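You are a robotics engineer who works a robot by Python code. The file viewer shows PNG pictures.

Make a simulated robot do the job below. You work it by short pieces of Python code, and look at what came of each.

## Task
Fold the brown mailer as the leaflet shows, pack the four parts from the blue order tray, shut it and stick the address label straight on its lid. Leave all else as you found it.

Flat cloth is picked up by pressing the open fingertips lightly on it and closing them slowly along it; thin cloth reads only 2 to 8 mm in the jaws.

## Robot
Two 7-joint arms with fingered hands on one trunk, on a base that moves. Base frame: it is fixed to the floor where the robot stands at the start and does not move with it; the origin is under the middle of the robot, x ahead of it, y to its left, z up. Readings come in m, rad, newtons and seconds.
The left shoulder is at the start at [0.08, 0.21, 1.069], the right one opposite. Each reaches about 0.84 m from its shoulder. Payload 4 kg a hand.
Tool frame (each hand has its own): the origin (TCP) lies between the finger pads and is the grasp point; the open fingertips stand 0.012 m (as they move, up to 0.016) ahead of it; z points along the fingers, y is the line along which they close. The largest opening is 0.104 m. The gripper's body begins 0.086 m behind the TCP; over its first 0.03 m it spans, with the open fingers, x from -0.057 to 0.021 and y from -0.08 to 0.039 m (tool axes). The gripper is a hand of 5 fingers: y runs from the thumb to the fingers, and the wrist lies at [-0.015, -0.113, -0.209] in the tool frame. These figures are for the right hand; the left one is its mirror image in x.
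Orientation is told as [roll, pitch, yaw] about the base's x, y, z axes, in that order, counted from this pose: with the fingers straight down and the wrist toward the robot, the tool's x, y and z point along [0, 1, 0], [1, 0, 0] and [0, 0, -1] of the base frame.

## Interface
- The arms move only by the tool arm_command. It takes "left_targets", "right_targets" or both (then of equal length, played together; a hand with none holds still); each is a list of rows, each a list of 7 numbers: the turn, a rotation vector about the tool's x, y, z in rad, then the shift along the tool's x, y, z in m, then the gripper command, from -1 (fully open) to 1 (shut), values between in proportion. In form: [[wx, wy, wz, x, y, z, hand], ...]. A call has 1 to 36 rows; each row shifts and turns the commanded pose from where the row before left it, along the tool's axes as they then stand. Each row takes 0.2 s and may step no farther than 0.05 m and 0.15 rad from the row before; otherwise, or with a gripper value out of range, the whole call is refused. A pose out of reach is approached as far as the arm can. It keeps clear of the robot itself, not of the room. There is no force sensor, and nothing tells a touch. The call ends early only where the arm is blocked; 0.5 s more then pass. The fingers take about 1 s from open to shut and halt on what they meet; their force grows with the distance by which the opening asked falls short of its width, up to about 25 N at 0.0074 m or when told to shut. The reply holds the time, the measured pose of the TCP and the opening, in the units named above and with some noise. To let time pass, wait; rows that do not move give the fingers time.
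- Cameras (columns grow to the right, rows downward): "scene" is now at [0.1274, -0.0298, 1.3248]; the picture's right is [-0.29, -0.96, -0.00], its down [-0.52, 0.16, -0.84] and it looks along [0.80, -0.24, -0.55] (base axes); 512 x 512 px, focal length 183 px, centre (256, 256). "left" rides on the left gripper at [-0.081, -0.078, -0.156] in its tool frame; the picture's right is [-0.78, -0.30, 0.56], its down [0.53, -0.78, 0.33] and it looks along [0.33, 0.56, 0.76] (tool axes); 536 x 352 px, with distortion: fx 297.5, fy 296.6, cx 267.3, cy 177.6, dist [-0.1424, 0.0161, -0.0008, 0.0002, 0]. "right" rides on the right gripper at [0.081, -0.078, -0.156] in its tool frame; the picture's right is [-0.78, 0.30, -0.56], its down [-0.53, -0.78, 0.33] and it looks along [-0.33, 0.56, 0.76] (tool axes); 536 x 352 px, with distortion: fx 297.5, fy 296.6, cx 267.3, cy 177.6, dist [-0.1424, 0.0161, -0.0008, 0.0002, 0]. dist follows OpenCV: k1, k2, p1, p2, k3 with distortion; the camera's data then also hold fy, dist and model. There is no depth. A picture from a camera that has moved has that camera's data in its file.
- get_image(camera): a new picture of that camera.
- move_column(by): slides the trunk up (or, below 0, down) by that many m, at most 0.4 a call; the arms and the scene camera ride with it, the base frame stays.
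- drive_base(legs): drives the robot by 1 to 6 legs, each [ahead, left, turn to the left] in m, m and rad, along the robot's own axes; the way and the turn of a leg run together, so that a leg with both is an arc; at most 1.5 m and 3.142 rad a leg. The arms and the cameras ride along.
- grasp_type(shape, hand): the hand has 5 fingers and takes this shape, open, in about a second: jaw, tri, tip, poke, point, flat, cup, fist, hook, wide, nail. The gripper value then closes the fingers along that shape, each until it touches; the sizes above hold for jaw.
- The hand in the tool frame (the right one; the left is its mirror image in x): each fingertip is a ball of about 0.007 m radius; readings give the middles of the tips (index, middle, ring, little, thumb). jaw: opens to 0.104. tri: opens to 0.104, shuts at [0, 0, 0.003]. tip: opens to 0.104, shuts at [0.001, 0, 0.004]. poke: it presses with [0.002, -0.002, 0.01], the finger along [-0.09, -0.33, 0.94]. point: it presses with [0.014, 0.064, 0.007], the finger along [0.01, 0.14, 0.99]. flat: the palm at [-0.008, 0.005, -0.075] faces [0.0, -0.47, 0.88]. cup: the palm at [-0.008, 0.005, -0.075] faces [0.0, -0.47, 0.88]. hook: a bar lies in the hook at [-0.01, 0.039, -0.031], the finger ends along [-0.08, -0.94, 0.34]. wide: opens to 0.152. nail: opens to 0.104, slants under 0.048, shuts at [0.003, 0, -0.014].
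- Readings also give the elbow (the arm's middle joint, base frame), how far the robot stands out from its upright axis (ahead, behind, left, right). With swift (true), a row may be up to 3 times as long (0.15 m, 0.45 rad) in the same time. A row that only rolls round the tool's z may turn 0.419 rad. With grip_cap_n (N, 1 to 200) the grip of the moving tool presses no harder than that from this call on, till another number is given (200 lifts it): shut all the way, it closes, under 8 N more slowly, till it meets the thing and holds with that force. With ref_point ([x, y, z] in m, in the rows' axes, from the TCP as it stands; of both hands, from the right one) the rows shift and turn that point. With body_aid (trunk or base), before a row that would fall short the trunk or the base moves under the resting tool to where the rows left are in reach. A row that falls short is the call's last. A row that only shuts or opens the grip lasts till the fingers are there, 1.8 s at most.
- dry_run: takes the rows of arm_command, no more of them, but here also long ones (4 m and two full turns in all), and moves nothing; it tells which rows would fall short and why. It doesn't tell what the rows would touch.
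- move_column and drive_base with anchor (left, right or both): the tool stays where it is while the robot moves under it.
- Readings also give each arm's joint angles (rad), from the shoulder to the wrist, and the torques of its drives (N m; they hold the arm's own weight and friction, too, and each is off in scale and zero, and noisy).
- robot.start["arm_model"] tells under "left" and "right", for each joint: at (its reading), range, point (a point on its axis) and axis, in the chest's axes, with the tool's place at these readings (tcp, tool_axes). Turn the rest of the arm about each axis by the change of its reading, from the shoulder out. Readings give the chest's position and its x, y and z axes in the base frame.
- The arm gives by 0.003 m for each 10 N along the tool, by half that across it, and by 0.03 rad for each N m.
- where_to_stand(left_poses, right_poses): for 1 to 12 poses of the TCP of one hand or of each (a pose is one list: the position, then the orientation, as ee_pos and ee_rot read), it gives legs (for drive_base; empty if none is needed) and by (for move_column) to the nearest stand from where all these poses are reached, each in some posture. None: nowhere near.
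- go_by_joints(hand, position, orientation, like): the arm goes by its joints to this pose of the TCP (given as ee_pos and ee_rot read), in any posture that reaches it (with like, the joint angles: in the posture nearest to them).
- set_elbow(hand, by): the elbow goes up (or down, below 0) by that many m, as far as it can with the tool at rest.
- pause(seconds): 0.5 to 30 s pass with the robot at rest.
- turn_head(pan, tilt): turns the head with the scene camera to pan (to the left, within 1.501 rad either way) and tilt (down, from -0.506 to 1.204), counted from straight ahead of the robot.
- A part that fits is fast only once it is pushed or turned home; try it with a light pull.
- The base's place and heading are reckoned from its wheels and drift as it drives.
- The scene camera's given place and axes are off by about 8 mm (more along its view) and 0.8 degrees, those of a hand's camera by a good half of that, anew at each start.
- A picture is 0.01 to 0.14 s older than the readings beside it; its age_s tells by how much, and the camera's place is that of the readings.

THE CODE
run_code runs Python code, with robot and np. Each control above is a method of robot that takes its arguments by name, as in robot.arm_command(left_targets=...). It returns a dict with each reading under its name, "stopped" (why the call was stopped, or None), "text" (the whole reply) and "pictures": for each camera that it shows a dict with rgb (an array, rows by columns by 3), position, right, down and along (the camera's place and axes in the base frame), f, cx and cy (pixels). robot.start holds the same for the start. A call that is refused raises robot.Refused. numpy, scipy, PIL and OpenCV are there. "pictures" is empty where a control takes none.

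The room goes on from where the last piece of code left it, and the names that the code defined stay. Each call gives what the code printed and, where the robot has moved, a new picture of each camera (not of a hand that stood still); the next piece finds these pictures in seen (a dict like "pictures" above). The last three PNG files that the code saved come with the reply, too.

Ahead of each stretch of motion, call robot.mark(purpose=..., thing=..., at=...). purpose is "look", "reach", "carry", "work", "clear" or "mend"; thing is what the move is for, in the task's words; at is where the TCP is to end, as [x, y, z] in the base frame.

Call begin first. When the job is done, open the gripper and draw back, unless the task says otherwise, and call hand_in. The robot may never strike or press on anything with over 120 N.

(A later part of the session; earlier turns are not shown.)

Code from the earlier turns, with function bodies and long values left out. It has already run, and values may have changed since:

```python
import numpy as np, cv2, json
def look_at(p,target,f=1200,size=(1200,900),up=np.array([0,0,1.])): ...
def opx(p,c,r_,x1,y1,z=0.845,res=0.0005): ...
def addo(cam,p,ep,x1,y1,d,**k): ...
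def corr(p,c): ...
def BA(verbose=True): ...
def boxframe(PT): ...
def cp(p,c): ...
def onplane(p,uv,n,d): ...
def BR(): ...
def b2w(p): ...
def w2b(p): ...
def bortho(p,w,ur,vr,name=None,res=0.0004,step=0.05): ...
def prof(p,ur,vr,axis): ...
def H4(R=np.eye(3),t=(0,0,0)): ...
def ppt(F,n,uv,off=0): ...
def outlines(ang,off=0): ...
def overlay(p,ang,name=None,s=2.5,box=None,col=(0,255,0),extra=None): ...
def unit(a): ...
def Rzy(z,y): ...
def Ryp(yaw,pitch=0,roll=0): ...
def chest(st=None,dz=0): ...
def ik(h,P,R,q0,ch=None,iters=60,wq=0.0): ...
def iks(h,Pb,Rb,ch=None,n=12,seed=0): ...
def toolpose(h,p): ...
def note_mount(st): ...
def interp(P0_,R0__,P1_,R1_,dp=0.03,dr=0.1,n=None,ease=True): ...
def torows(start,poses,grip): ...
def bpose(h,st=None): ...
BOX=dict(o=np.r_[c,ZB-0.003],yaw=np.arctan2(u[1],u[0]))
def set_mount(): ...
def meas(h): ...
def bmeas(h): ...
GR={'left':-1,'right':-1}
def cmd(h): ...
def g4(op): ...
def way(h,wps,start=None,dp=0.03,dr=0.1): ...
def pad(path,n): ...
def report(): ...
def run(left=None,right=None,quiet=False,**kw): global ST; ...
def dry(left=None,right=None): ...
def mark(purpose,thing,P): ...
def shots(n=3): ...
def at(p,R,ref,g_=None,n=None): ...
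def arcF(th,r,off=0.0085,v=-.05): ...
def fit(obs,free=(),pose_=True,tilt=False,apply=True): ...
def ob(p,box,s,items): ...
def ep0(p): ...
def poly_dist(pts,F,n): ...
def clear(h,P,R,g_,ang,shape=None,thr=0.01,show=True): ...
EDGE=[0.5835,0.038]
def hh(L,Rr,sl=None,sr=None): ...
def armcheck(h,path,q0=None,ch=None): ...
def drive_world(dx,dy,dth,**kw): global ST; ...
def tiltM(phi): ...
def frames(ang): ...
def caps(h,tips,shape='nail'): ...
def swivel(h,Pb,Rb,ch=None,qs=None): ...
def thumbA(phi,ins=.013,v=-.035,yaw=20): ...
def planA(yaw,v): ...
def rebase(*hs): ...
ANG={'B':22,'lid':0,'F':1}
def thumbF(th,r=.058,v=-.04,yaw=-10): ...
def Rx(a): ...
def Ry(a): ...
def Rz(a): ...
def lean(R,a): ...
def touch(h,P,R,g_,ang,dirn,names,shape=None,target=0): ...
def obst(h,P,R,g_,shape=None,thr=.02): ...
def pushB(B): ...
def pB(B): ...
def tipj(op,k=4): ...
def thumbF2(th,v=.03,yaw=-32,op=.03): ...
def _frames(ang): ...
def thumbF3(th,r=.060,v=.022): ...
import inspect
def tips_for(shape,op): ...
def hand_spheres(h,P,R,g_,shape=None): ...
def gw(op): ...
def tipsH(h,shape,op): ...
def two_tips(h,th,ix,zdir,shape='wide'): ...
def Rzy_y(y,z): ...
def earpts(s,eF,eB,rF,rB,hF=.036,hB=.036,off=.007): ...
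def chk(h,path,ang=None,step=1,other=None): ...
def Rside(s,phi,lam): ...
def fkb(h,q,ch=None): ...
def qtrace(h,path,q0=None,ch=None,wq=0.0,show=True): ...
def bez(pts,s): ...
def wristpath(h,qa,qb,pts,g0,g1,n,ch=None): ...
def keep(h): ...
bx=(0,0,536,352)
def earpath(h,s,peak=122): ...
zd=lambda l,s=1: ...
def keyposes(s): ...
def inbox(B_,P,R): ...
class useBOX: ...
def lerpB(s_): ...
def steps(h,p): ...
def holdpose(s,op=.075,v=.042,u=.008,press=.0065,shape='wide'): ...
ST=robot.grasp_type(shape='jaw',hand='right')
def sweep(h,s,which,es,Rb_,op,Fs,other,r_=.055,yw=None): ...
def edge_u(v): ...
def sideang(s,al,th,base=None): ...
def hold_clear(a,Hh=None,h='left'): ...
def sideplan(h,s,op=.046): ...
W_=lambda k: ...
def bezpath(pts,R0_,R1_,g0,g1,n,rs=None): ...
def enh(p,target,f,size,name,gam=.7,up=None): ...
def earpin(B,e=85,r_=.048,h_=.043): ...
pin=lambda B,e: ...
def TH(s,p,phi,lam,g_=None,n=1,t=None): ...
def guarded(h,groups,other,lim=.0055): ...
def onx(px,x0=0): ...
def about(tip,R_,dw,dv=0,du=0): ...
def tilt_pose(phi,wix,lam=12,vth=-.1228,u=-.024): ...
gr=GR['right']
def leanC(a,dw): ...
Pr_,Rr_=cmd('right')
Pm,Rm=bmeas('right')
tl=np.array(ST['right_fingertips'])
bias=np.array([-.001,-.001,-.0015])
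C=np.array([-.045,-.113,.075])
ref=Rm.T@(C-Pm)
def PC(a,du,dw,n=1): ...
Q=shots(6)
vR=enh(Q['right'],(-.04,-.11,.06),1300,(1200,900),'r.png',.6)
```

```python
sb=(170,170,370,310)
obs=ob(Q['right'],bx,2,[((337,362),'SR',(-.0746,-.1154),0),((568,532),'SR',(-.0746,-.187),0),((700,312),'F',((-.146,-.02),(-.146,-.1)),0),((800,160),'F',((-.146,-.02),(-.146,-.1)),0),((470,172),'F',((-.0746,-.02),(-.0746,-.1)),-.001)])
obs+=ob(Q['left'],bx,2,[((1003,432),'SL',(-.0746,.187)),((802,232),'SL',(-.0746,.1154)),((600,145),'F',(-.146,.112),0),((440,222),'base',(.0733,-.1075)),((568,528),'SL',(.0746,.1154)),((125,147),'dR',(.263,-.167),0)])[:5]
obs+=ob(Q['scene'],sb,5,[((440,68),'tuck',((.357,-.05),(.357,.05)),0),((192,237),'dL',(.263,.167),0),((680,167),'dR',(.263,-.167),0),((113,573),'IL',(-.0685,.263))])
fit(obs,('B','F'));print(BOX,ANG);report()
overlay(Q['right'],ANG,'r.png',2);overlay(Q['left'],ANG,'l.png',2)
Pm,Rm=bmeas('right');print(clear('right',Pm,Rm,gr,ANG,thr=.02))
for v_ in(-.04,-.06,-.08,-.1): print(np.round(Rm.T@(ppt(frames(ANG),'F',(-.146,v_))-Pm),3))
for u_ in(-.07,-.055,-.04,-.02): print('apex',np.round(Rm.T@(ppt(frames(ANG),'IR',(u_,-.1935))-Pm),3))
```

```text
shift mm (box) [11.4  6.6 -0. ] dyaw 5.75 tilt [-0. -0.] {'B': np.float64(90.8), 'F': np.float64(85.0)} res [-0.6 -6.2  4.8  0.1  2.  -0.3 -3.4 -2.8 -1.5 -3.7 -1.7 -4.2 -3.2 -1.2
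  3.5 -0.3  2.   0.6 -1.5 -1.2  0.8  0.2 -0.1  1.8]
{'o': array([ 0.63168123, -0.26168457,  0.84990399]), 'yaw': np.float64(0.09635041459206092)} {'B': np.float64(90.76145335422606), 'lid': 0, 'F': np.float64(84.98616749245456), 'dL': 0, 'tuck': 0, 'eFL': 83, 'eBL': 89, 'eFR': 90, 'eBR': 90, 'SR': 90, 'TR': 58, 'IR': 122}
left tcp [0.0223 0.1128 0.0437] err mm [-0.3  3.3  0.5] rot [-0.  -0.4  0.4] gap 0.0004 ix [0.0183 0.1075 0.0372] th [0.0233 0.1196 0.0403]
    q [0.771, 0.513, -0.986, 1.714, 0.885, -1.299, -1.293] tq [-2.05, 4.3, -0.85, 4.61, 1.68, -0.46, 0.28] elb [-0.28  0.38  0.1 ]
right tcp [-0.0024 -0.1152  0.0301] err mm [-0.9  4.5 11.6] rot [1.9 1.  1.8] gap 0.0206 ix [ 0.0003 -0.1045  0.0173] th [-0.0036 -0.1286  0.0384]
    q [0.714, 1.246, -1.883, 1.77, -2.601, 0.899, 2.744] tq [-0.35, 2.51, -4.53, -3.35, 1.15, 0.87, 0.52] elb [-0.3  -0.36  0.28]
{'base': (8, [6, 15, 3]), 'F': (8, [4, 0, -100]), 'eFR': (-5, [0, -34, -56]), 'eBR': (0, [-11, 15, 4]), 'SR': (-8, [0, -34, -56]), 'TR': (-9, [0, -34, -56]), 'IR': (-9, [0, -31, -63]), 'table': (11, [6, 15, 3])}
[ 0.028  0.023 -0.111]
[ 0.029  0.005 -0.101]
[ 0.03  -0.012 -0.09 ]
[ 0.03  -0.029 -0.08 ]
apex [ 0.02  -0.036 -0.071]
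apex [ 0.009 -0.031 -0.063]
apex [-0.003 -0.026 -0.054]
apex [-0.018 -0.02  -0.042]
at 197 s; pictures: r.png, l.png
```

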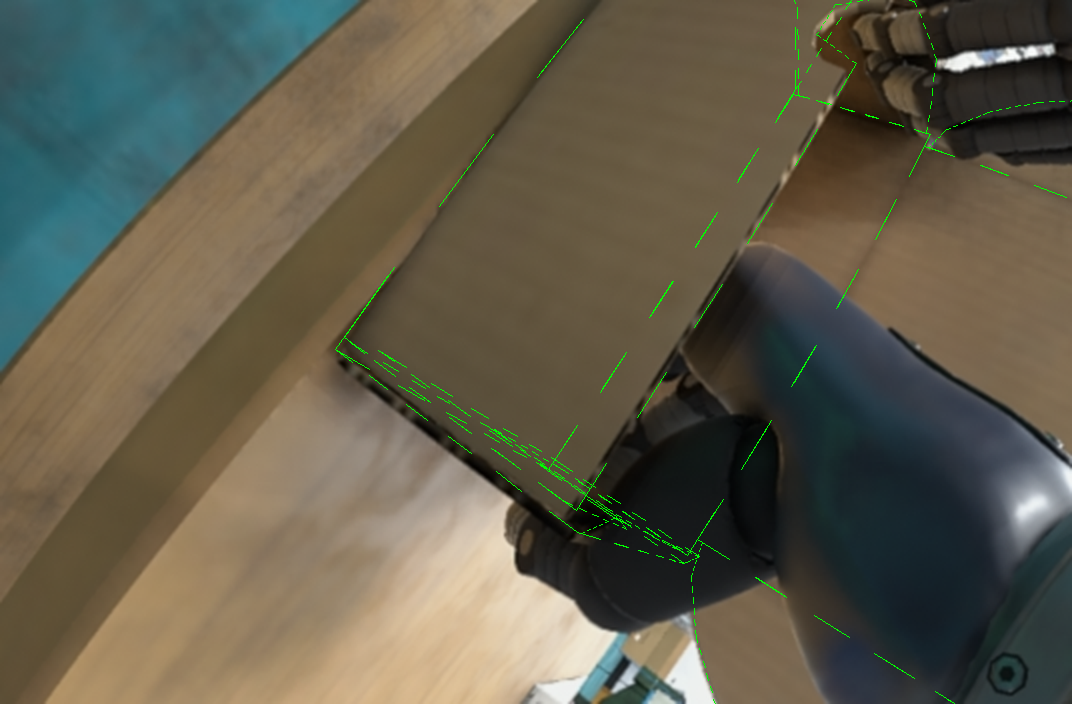

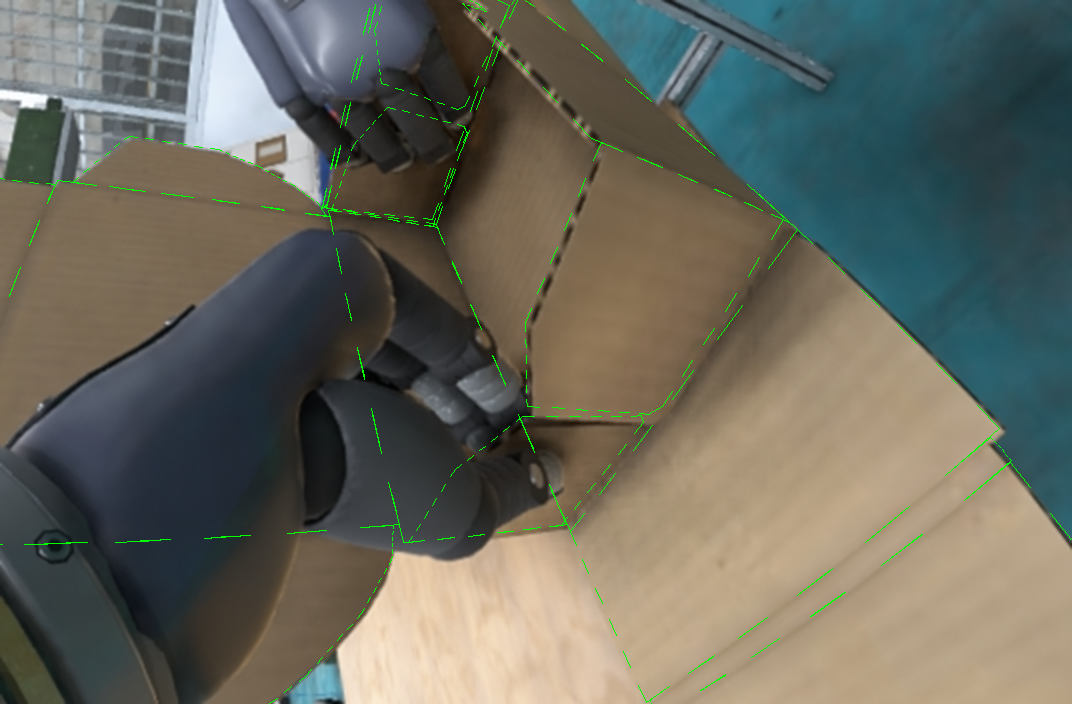

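```python
Pl_,Rl_=cmd('left');holdL=[(Pl_+[0,.004,0],Rl_,GR['left'])]
Pr_,Rr_=cmd('right')
ok=guarded('right',[[(Pr_,Rr_,g4(.025),2),(Pr_,Rr_,g4(.03),2)]],holdL,lim=.016)
print(ST['right_fingertips']);report()
Q=shots(8)
vR=enh(Q['right'],(-.06,-.11,.07),1800,(1000,700),'r.png',.6);vL=enh(Q['left'],(.01,-.10,.035),2400,(1100,800),'l.png',.5)
```

```text
err [-0.4  2.7  8.6] gap 0.0293 ix [ 0.0022 -0.1017  0.0108] th [-0.006  -0.1329  0.0365] tq [0.47, 4.69, -3.01, -1.34, 1.46, 0.28, 0.38]
[[0.0071, 0.0212, 0.004], [-0.0115, 0.0206, 0.0038], [-0.0284, 0.0182, 0.0016], [-0.0427, 0.017, -0.0123], [-0.0027, -0.0188, 0.0007]]
left tcp [0.0223 0.1131 0.0444] err mm [-0.3 -0.4  1.3] rot [-0.2 -0.2  0.1] gap 0.0004 ix [0.0183 0.1078 0.0379] th [0.0234 0.1199 0.041 ]
    q [0.777, 0.511, -0.986, 1.716, 0.892, -1.306, -1.299] tq [-0.15, 5.74, 0.34, 4.11, 0.49, 0.73, 0.07] elb [-0.27  0.38  0.1 ]
right tcp [-0.002  -0.1169  0.0271] err mm [-0.4  2.7  8.6] rot [-0.1  1.1 -0. ] gap 0.0293 ix [ 0.0022 -0.1017  0.0108] th [-0.006  -0.1329  0.0365]
    q [0.684, 1.232, -1.88, 1.759, -2.639, 0.956, 2.775] tq [0.47, 4.69, -3.01, -1.34, 1.46, 0.28, 0.38] elb [-0.3  -0.35  0.27]
at 199 s; pictures: scene, right, r.png, l.png
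```

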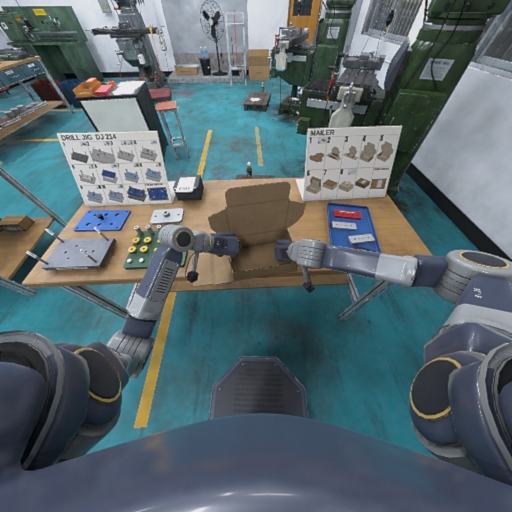

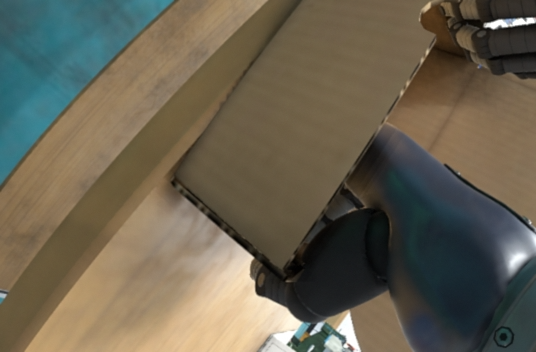

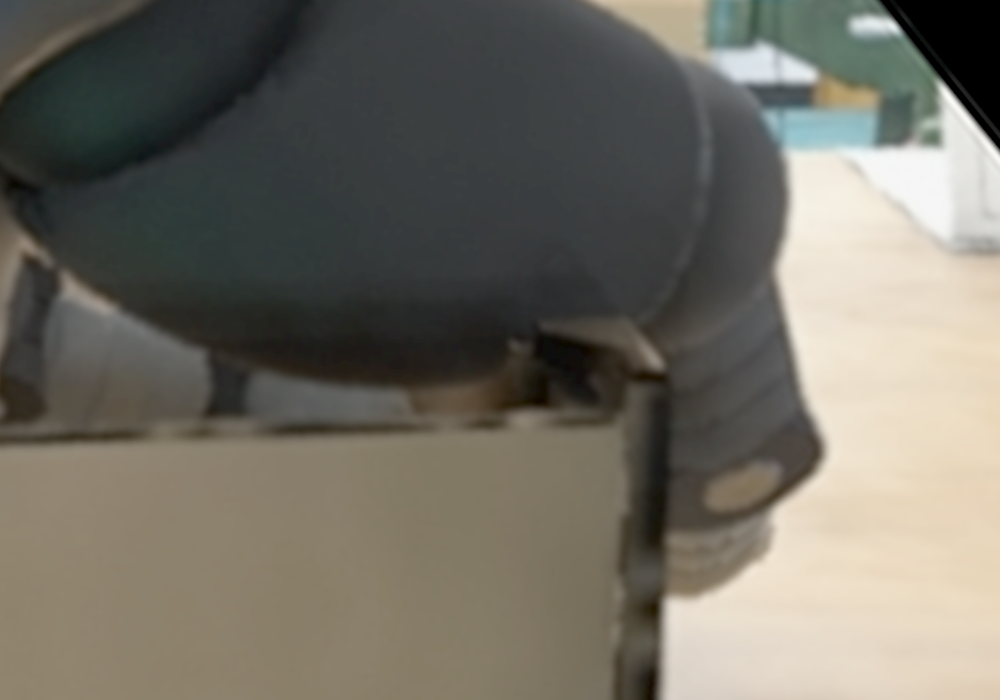

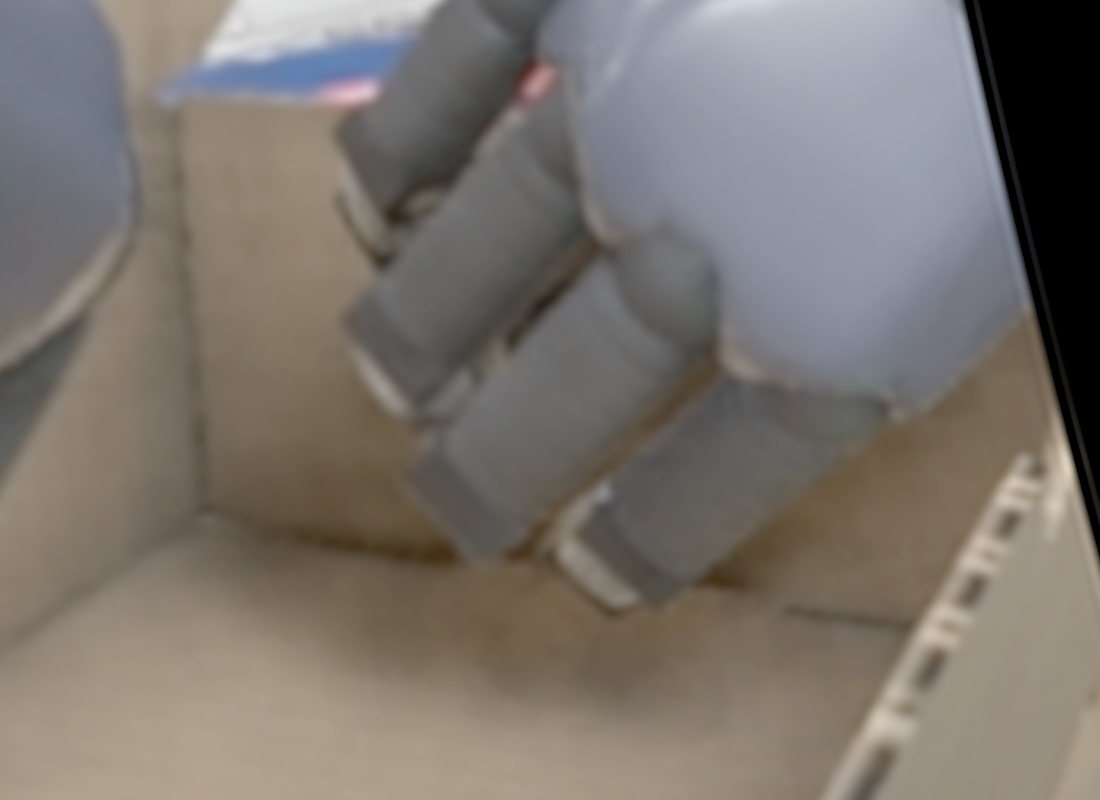

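```python
Q=shots(16)
v=look_at(Q['left'],b2w(np.array([0.0,-.108,.008])),3400,(1400,500));im=v['rgb'].astype(float);lo,hi=np.percentile(im,1),np.percentile(im,97)
v['rgb']=np.clip((im-lo)/(hi-lo)*255,0,255).astype(np.uint8)
overlay(v,None,'l.png',1,extra=[np.array([u,v_,.0025]) for u in(.055,.0245,-.0245,-.055) for v_ in(-.1065,-.111)])
vR=enh(Q['right'],(-.072,-.112,.073),4000,(900,600),'r.png',.45)
```

```text
at 199 s; pictures: l.png, r.png
```

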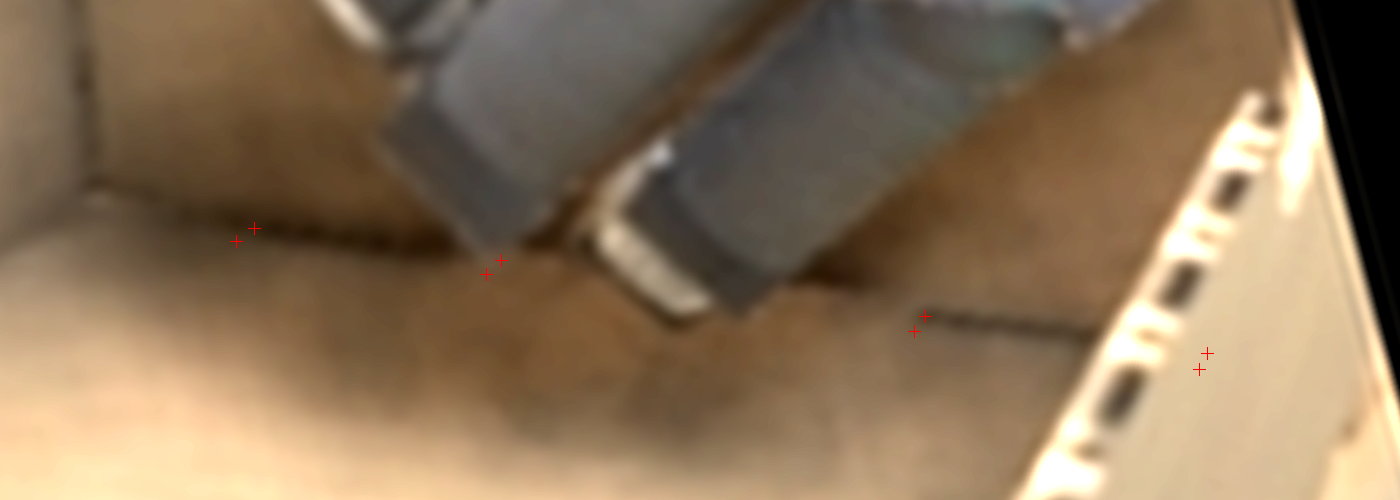

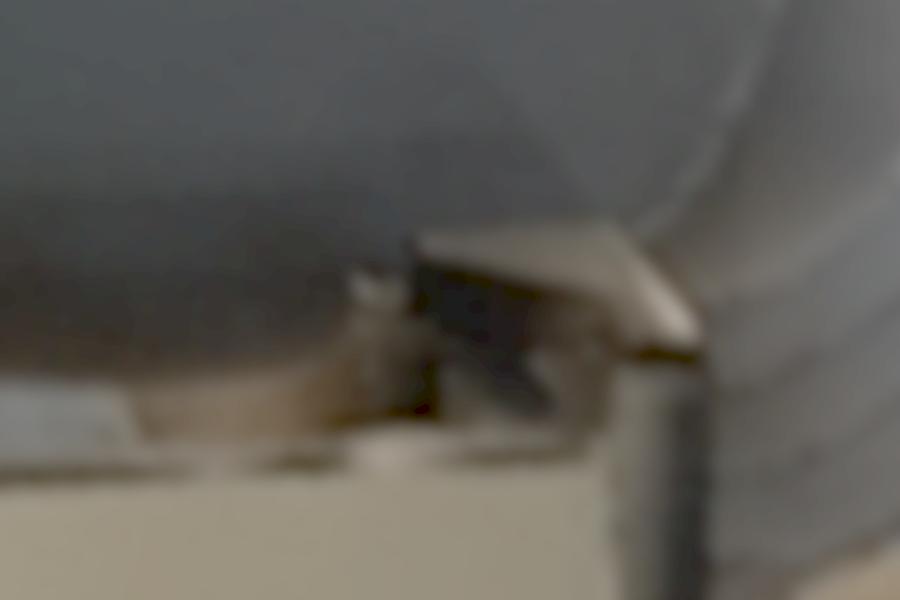

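```python
Pr_,Rr_=cmd('right')
mark('clear','right inner wall',Pr_+[0,.004,.028])
ok=guarded('right',[[(Pr_+[0,0,.008],Rr_,g4(.03),1),(Pr_+[0,.001,.016],Rr_,g4(.034),1),(Pr_+[0,.004,.028],Rr_,g4(.046),2)]],keep('left'),lim=.016)
print(ST['right_fingertips']);report()
Q=shots(8)
vR=enh(Q['right'],(-.06,-.11,.07),1800,(1000,700),'r.png',.6);vL=enh(Q['left'],(.01,-.10,.035),2400,(1100,800),'l.png',.5)
```

```text
err [-0.9 -1.3 -0.6] gap 0.045 ix [ 0.0067 -0.0946  0.0268] th [-0.0116 -0.1449  0.0569] tq [-0.21, 8.78, 4.33, 2.46, -0.69, -0.37, 0.12]
[[0.0054, 0.03, 0.0045], [-0.0106, 0.0299, 0.0039], [-0.0271, 0.0304, 0.0004], [-0.0419, 0.0316, -0.0125], [0.0002, -0.0312, 0.0034]]
left tcp [0.0218 0.1118 0.0451] err mm [-0.8 -1.7  2. ] rot [-0.1 -0.1  0.1] gap 0.0004 ix [0.0178 0.1066 0.0386] th [0.0228 0.1186 0.0417]
    q [0.78, 0.51, -0.986, 1.723, 0.89, -1.309, -1.297] tq [-0.38, 4.7, 0.31, 3.87, 0.61, 0.46, 0.04] elb [-0.27  0.38  0.1 ]
right tcp [-0.0024 -0.117   0.0459] err mm [-0.9 -1.3 -0.6] rot [-0.1 -0.1 -0.1] gap 0.045 ix [ 0.0067 -0.0946  0.0268] th [-0.0116 -0.1449  0.0569]
    q [0.712, 1.196, -1.806, 1.808, -2.646, 1.025, 2.714] tq [-0.21, 8.78, 4.33, 2.46, -0.69, -0.37, 0.12] elb [-0.31 -0.35  0.26]
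at 200 s; pictures: scene, right, r.png, l.png
```

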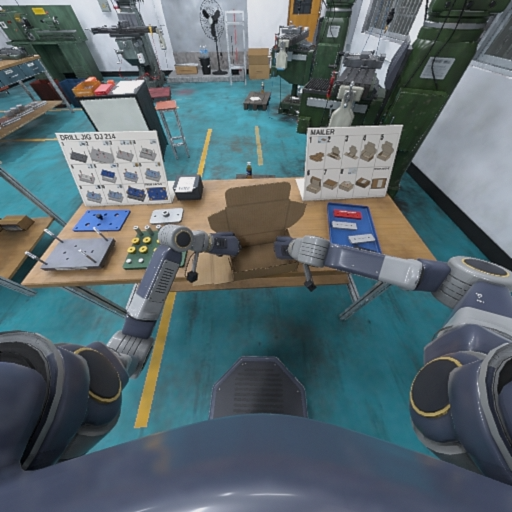

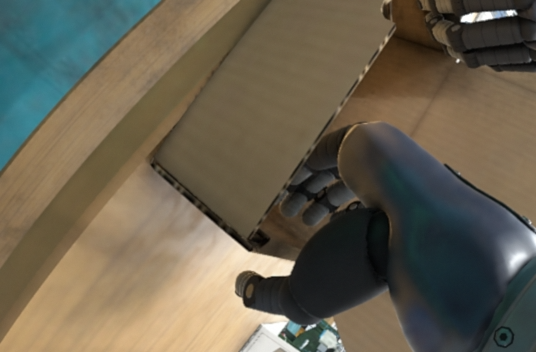

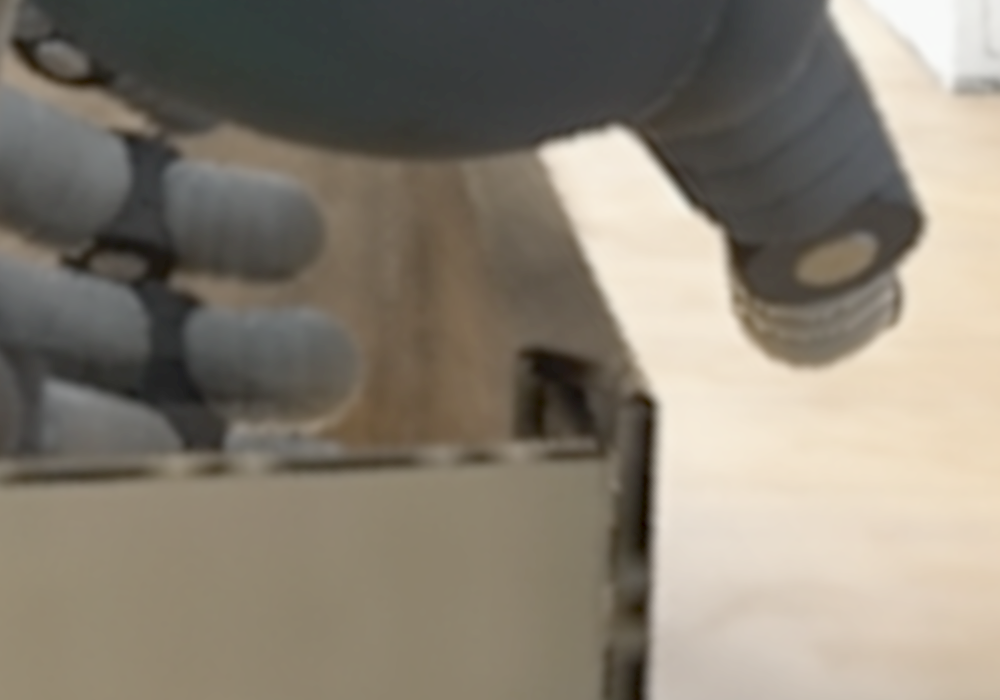

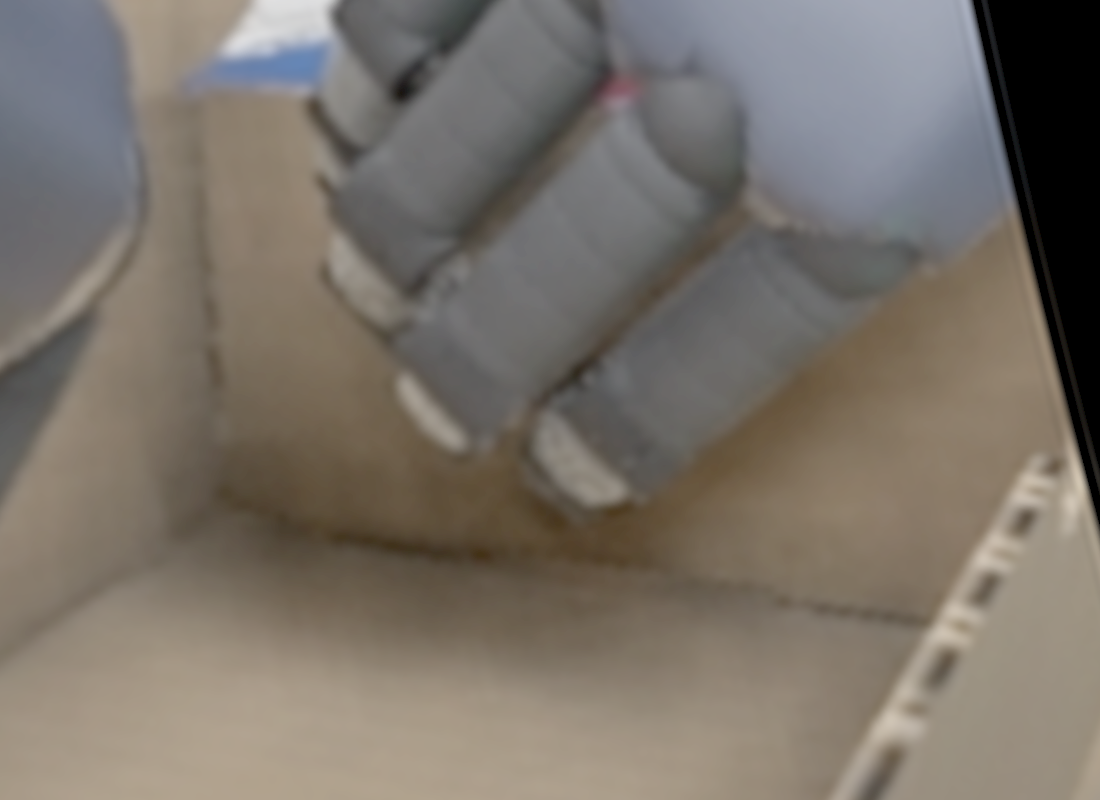

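```python
ANG.update(TR=70,IR=110)
rebase('right');Pr_,Rr_=cmd('right')
op=.034;t2=tipsH('right','jaw',op).copy();t2[0,2]=.004;t2[1,2]=.004
Rp=Rside(-1,14,0);mid2=(t2[0]+t2[1])/2
def apexP(s,Rp,dw,mid2,v=.1095,u=-.004): return np.array([u,s*v,.0768+.007+dw])-Rp@mid2
hovR=(apexP(-1,Rp,.014,mid2),Rp,g4(op))
pa=bezpath([Pr_,Pr_+[-.02,-.002,.045],hovR[0]+[-.01,0,.025],hovR[0]],Rr_,Rp,GR['right'],g4(op),9,rs=lambda s:s**1.3)
print(steps('right',pa))
for p in pa: print(np.round(p[0],3),clear('right',*p,ANG))
dry(keep('left'),pa+[(apexP(-1,Rp,-.012,mid2),Rp,g4(op))]);qtrace('right',pa[-3:]);
```

```text
(np.float64(0.016), np.float64(0.157))
[-0.008 -0.118  0.06 ] {'eFR': (9, [6, 28, 3]), 'eBR': (8, [-11, 28, 4]), 'IR': (5, [-11, 28, 4])}
[-0.012 -0.12   0.073] {'eFR': (7, [6, 27, 3]), 'eBR': (10, [-11, 27, 4]), 'SR': (10, [-11, 27, 4]), 'TR': (6, [-11, 27, 4]), 'IR': (3, [-11, 27, 4])}
[-0.015 -0.122  0.084] {'eFR': (7, [6, 26, 3]), 'SR': (8, [6, 26, 3]), 'TR': (1, [-11, 26, 4]), 'IR': (1, [-11, 26, 4])}
[-0.016 -0.125  0.093] {'SR': (8, [6, 24, 3]), 'TR': (2, [6, 24, 3]), 'IR': (2, [6, 24, 3])}
[-0.016 -0.127  0.1  ] {'TR': (8, [6, 24, 3]), 'IR': (8, [6, 24, 3])}
[-0.014 -0.13   0.104] {}
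[-0.012 -0.132  0.105] {}
[-0.01  -0.133  0.102] {}
[-0.007 -0.134  0.096] {}
every row is in reach
left 
0 [ 0.79  1.36 -1.52  1.35 -1.2   1.16  1.79] e 0.000 [-0.32 -0.37  0.31]
1 [ 0.73  1.33 -1.48  1.17 -1.08  1.3   1.69] e 0.000 [-0.31 -0.36  0.29]
2 [ 0.64  1.29 -1.45  0.96 -0.97  1.45  1.59] e 0.000 [-0.29 -0.35  0.28]
at 200 s; pictures: scene
```

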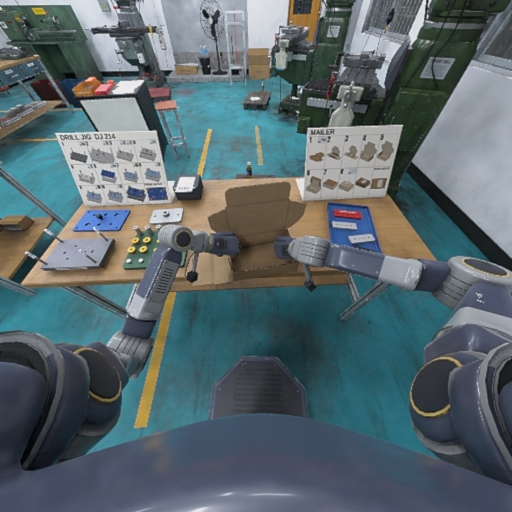

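```python
pa=bezpath([Pr_,Pr_+[-.018,.008,.05],hovR[0]+[-.015,.014,.035],hovR[0]],Rr_,Rp,GR['right'],GR['right'],11,rs=lambda s:s**1.15)
pa=[(a,b,np.interp(i,[4,9],[GR['right'],g4(op)])) for i,(a,b,c) in enumerate(pa)]
print(steps('right',pa),[min([v[0] for v in clear('right',*p,ANG,thr=.03).values()]+[99]) for p in pa])
mark('reach','top of the right wall',hovR[0])
r=run(keep('left'),pa)
Q=shots(6);tl=np.array(ST['right_fingertips']);P_,R_=bmeas('right')
vR=enh(Q['right'],(-.03,-.11,.06),1300,(1100,800),None or 'r.png',.7);overlay(vR,ANG,'r.png',1,extra=list(P_+tl@R_.T))
vL=enh(Q['left'],(.01,-.10,.045),2200,(1100,800),'l.png',.5)
```

```text
(np.float64(0.014), np.float64(0.115)) [9, 11, 12, 14, 17, 20, 23, 25, 24, 21, 14]
left tcp [0.0217 0.1117 0.0449] err mm [-0.9 -1.8  1.7] rot [-0.1 -0.1  0.1] gap 0.0004 ix [0.0177 0.1065 0.0384] th [0.0227 0.1185 0.0414]
    q [0.782, 0.504, -0.988, 1.723, 0.887, -1.306, -1.3] tq [-0.81, 5.17, 0.18, 3.67, 0.67, 0.38, 0.06] elb [-0.28  0.38  0.1 ]
right tcp [-0.0071 -0.1336  0.0964] err mm [-0.6  0.2  0.5] rot [ 0.4  0.1 -0.3] gap 0.033 ix [-0.0127 -0.1099  0.0986] th [-0.0071 -0.157   0.0877]
    q [0.646, 1.246, -1.356, 0.977, -1.066, 1.482, 1.625] tq [0.52, 13.87, 3.79, 2.3, 0.95, -0.1, 0.12] elb [-0.29 -0.34  0.27]
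at 203 s; pictures: scene, right, r.png, l.png
```

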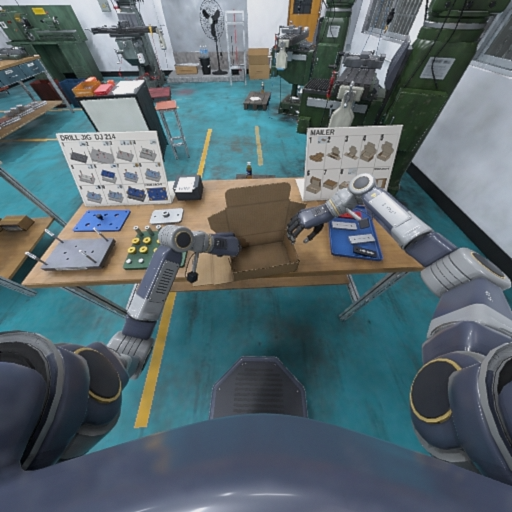

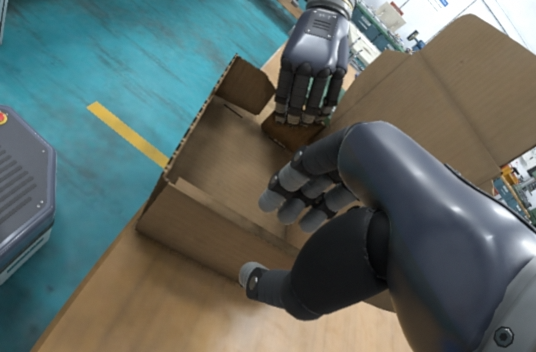

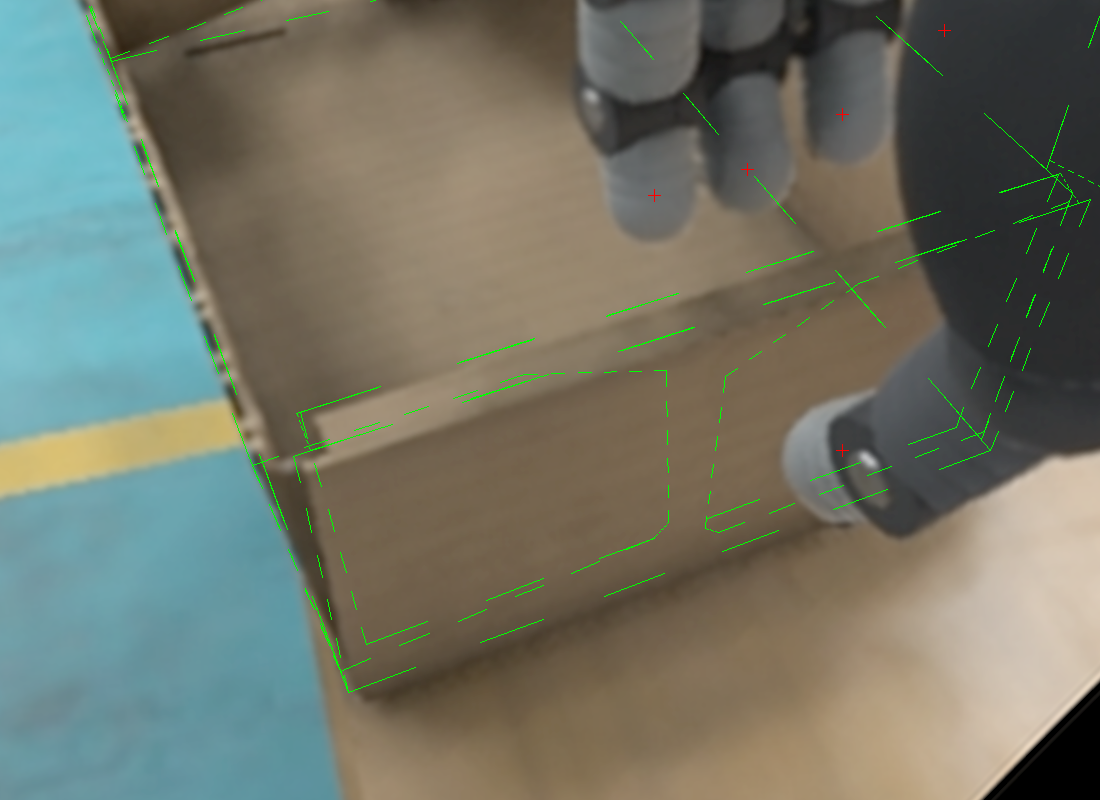

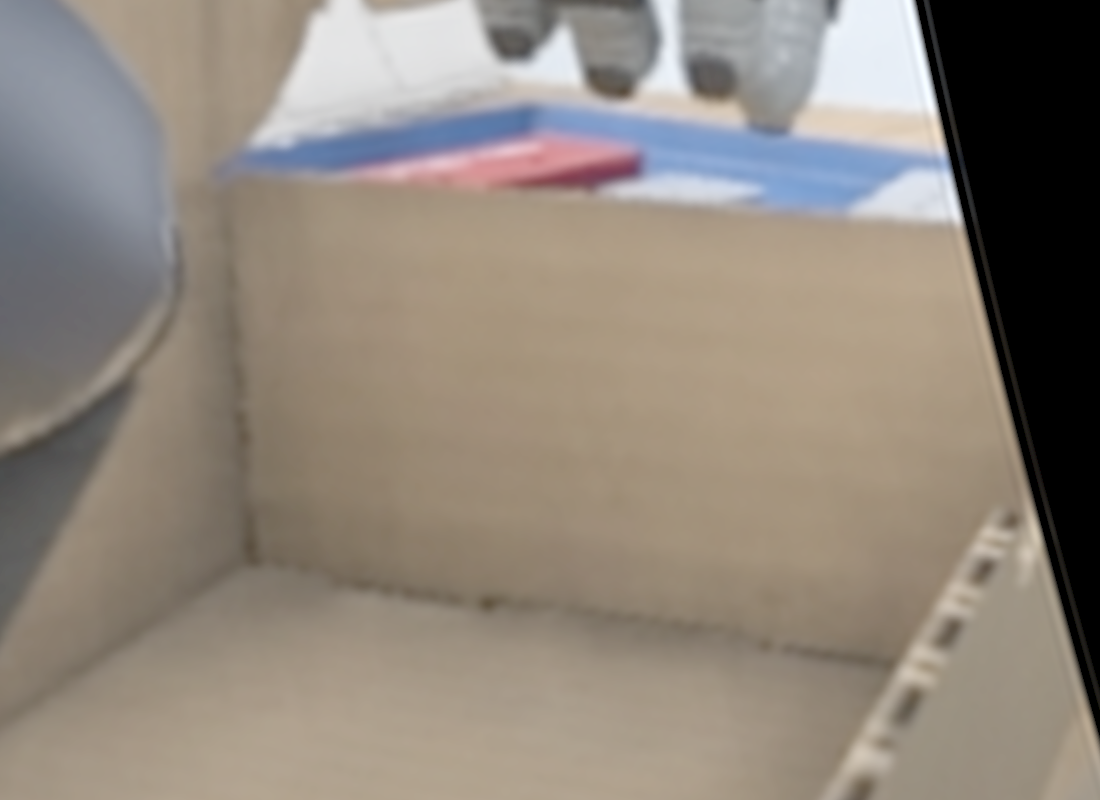

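```python
rebase('right')
mark('work','top of the right wall',apexP(-1,Rp,-.003,mid2,.111))
ok=guarded('right',[[(apexP(-1,Rp,.003,mid2,.111),Rp,g4(op),1),(apexP(-1,Rp,-.008,mid2,.111),Rp,g4(op),2)],[(apexP(-1,Rp,-.016,mid2,.111),Rp,g4(op),2)]],keep('left'),lim=.014)
print(ST['right_fingertips'])
Q=shots(6)
vR=enh(Q['right'],(-.03,-.11,.06),1300,(1100,800),'r.png',.7);vL=enh(Q['left'],(.01,-.10,.045),2200,(1100,800),'l.png',.5)
```

```text
err [ 1.3 -1.6  5.6] gap 0.0333 ix [-0.0111 -0.1132  0.0815] th [-0.0049 -0.1604  0.0708] tq [-0.36, 10.38, 1.39, 0.99, -0.43, -0.05, -0.06]
err [ 1.   1.6 12.6] gap 0.0361 ix [-0.0117 -0.1092  0.0814] th [-0.0051 -0.157   0.0695] tq [-0.21, 6.93, -2.21, -0.64, -2.5, -0.37, -0.13]
[[0.0061, 0.0244, 0.0034], [-0.0114, 0.0234, 0.0013], [-0.027, 0.0255, -0.0008], [-0.0423, 0.0276, -0.0121], [-0.0002, -0.0249, 0.0026]]
at 205 s; pictures: scene, right, r.png, l.png
```

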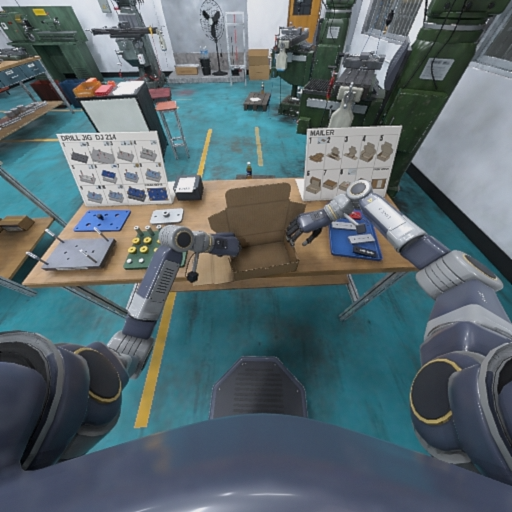

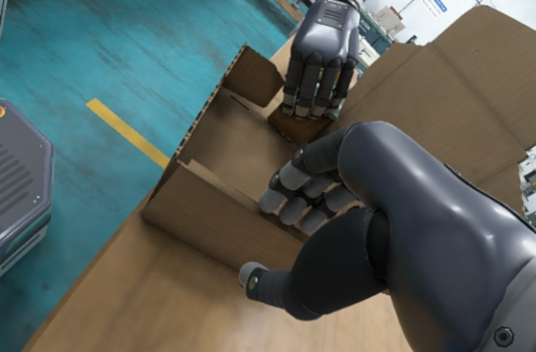

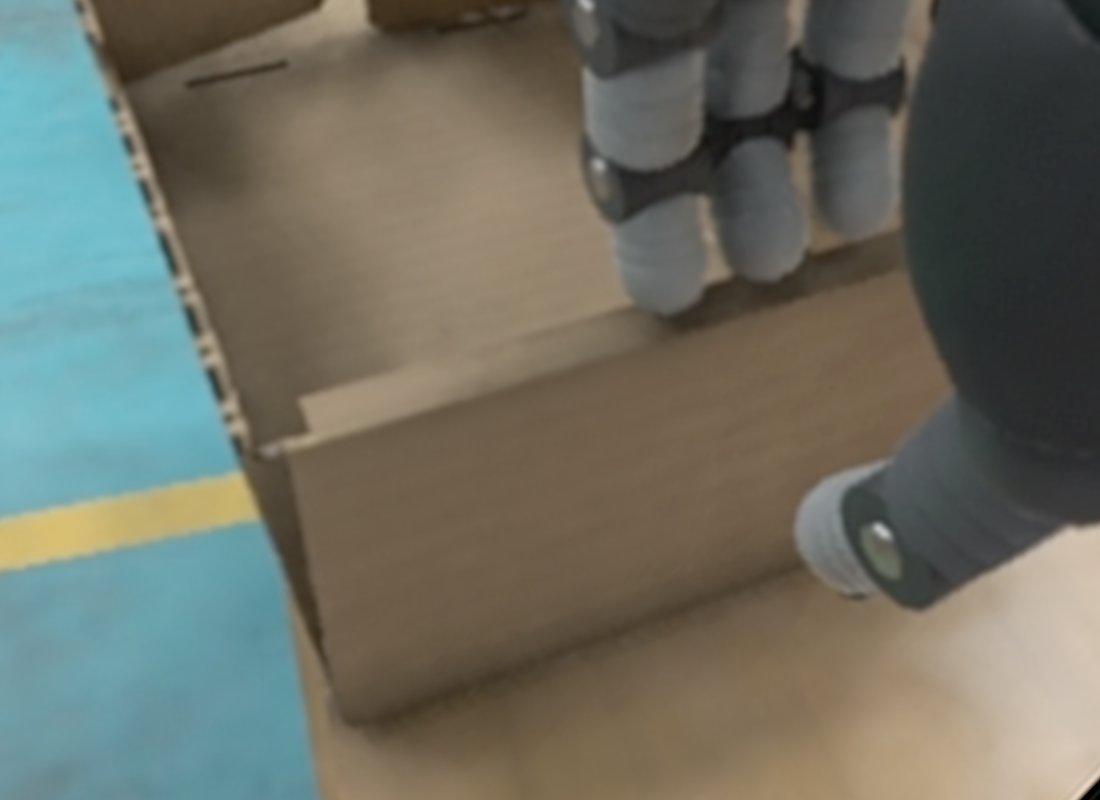

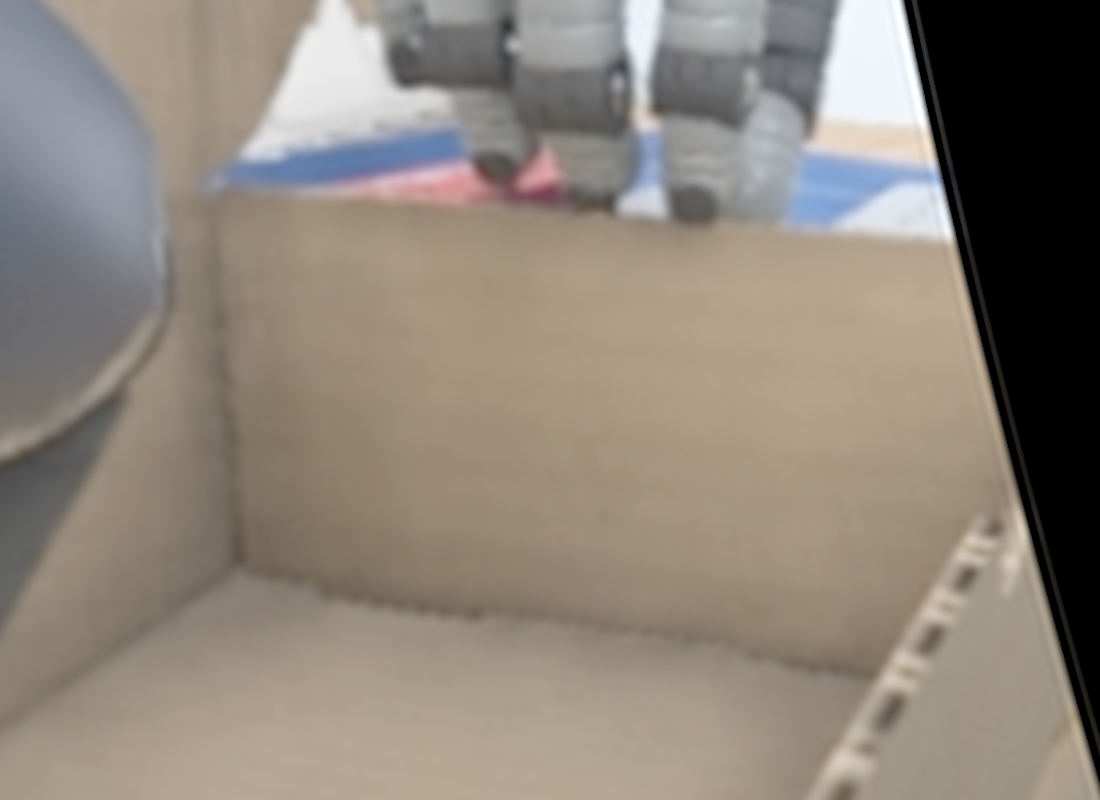

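```python
ANG.update(TR=85,IR=95,B=86,eBL=85)
Pr_,Rr_=cmd('right');Pl_,Rl_=cmd('left')
HR=holdpose(-1,op=.066,v=.034,u=.006,press=.0065,shape='jaw');print(clear('right',*holdpose(-1,.066,.034,.006,0,'jaw'),ANG,thr=.02))
up1=(Pr_+[0,0,.03],Rr_,GR['right'])
pr=way('right',[(*up1,2)])+bezpath([up1[0],[.0,-.12,.135],[.006,-.034,.135],HR[0]+[0,0,.05]],Rr_,HR[1],GR['right'],HR[2],7)
pr+=way('right',[(HR[0]+[0,0,.016],HR[1],HR[2],2),(*HR,3)],start=pr[-1])
SP,tS=sideplan('left',1);W_=lambda k:[w for w,a in SP[k]];u0=W_('under')[0];print('edge',edge_u(.245))
gl=gw(.035);a1=(Pl_+[0,0,.002],Rl_,gl);a2=(Pl_+[-.004,.003,.055],Rl_,gl)
pl=way('left',[(Pl_,Rl_,GR['left'],1),(*a1,1),(*a1,1),(*a2,2)])
pl+=bezpath([a2[0],[-.02,.19,.125],[-.125,.25,.09],u0[0]],Rl_,u0[1],gl,u0[2],10)
print(len(pl),len(pr),steps('left',pl),steps('right',pr))
for i,(a_,b_) in enumerate(zip(pl,pad(pr,len(pl)))): print(i,clear('left',*a_,ANG),obst('left',*a_),{k:v[0] for k,v in clear('right',*b_,ANG).items()},hh(a_,b_))
restL=way('left',W_('under')[1:]+W_('lift')+W_('slide')+W_('roll')+W_('down'),start=pl[-1])
print([obst('left',*p) for p in restL if obst('left',*p)])
dry(pl,pr);dry(pl+restL,pr)
```

```text
{'base': (-1, [-11, 40, 4]), 'B': (19, [-43, 40, -17]), 'lid': (17, [-44, 26, -83]), 'eBR': (19, [0, -46, -46]), 'TR': (17, [0, -45, -53]), 'IR': (16, [0, -45, -53]), 'table': (2, [-11, 40, 4])}
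edge -0.025500570609727363
15 14 (np.float64(0.027), np.float64(0.138)) (np.float64(0.029), np.float64(0.035))
0 {'eBL': (-4, [0, -8, 2])} {} {'SR': 2, 'TR': 1, 'IR': 1} 169
1 {} {} {} 161
2 {} {} {} 148
3 {} {} {} 127
4 {} {} {} 104
5 {} {} {} 111
6 {} {} {} 117
7 {} {} {} 128
8 {} {} {} 146
9 {} {} {} 167
10 {} {} {'base': 9} 187
11 {} {} {'base': 3, 'table': 6} 201
12 {} {} {'base': -2, 'table': 1} 211
13 {'IL': (8, [0, -30, 2])} {} {'base': -7, 'table': -4} 215
14 {'IL': (7, [0, -30, 2])} {} {'base': -7, 'table': -4} 215
[]
every row is in reach
left 
every row is in reach
left
at 205 s; pictures: scene
```

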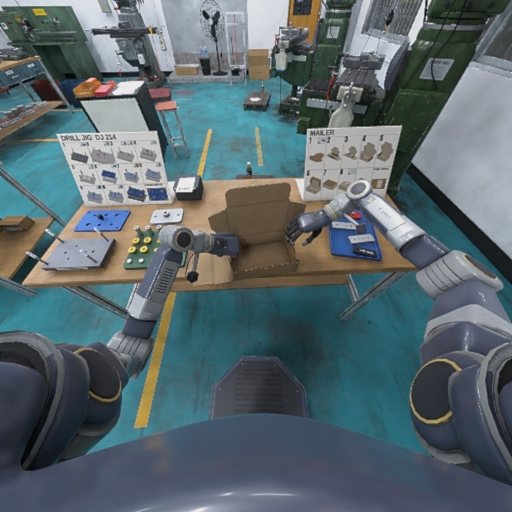

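```python
src=inspect.getsource(sideplan).replace("ue=edge_u(s*.245)-.0115","ue=min(edge_u(s*.245)-.0115,-.046)").replace("ue-.034","min(ue-.034,-.089)").replace("ue-.013","min(ue-.013,-.066)")
exec(src)
SP,tS=sideplan('left',1);u0=W_('under')[0]
pl=way('left',[(Pl_,Rl_,GR['left'],1),(*a1,1),(*a1,1),(*a2,2)])
pl+=bezpath([a2[0],[-.02,.19,.125],[-.135,.25,.09],u0[0]],Rl_,u0[1],gl,u0[2],10)
print(steps('left',pl),[min([v[0] for v in clear('left',*p,ANG,thr=.03).values()]+[99]) for p in pl])
mark('reach','left side flap, base held by the right hand',u0[0])
r=run(pl,pr)
Q=shots(6);tl=np.array(ST['left_fingertips']);P_,R_=bmeas('left')
edge_pts=[w2b(np.array([EDGE[0]+EDGE[1]*y,y,.85])) for y in np.arange(-.66,.16,.02)]
overlay(Q['left'],ANG,'l.png',2,extra=edge_pts+list(P_+tl@R_.T));overlay(Q['right'],ANG,'r.png',2);overlay(Q['scene'],ANG,'s.png',5,(170,170,370,310))
```

```text
(np.float64(0.027), np.float64(0.138)) [-4, 13, 13, 14, 29, 99, 99, 99, 99, 99, 99, 99, 99, 22, 17]
left tcp [-0.0913  0.2435  0.0155] err mm [ 0.2 -2.2  0.2] rot [ 0.1 -0.2 -0.1] gap 0.045 ix [-0.092   0.2281  0.0422] th [-0.0889  0.2505 -0.0142]
    q [1.433, -0.251, -0.326, 1.264, 1.84, -1.878, -2.285] tq [0.11, 0.9, -1.75, 4.41, 1.11, -0.32, -0.06] elb [-0.42  0.21  0.08]
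right tcp [ 0.0069 -0.0346  0.0125] err mm [ 0.9 -0.6  5.8] rot [ 0.3 -0.2  0.3] gap 0.0661 ix [0.0005 0.0059 0.0083] th [ 0.0069 -0.0762  0.009 ]
    q [0.38, 1.218, -1.531, 0.99, -1.255, 1.19, 1.815] tq [-1.24, 8.45, -0.03, 0.23, -0.62, -0.38, -0.07] elb [-0.24 -0.29  0.26]
at 209 s; pictures: scene, right, left, l.png, r.png, s.png
```

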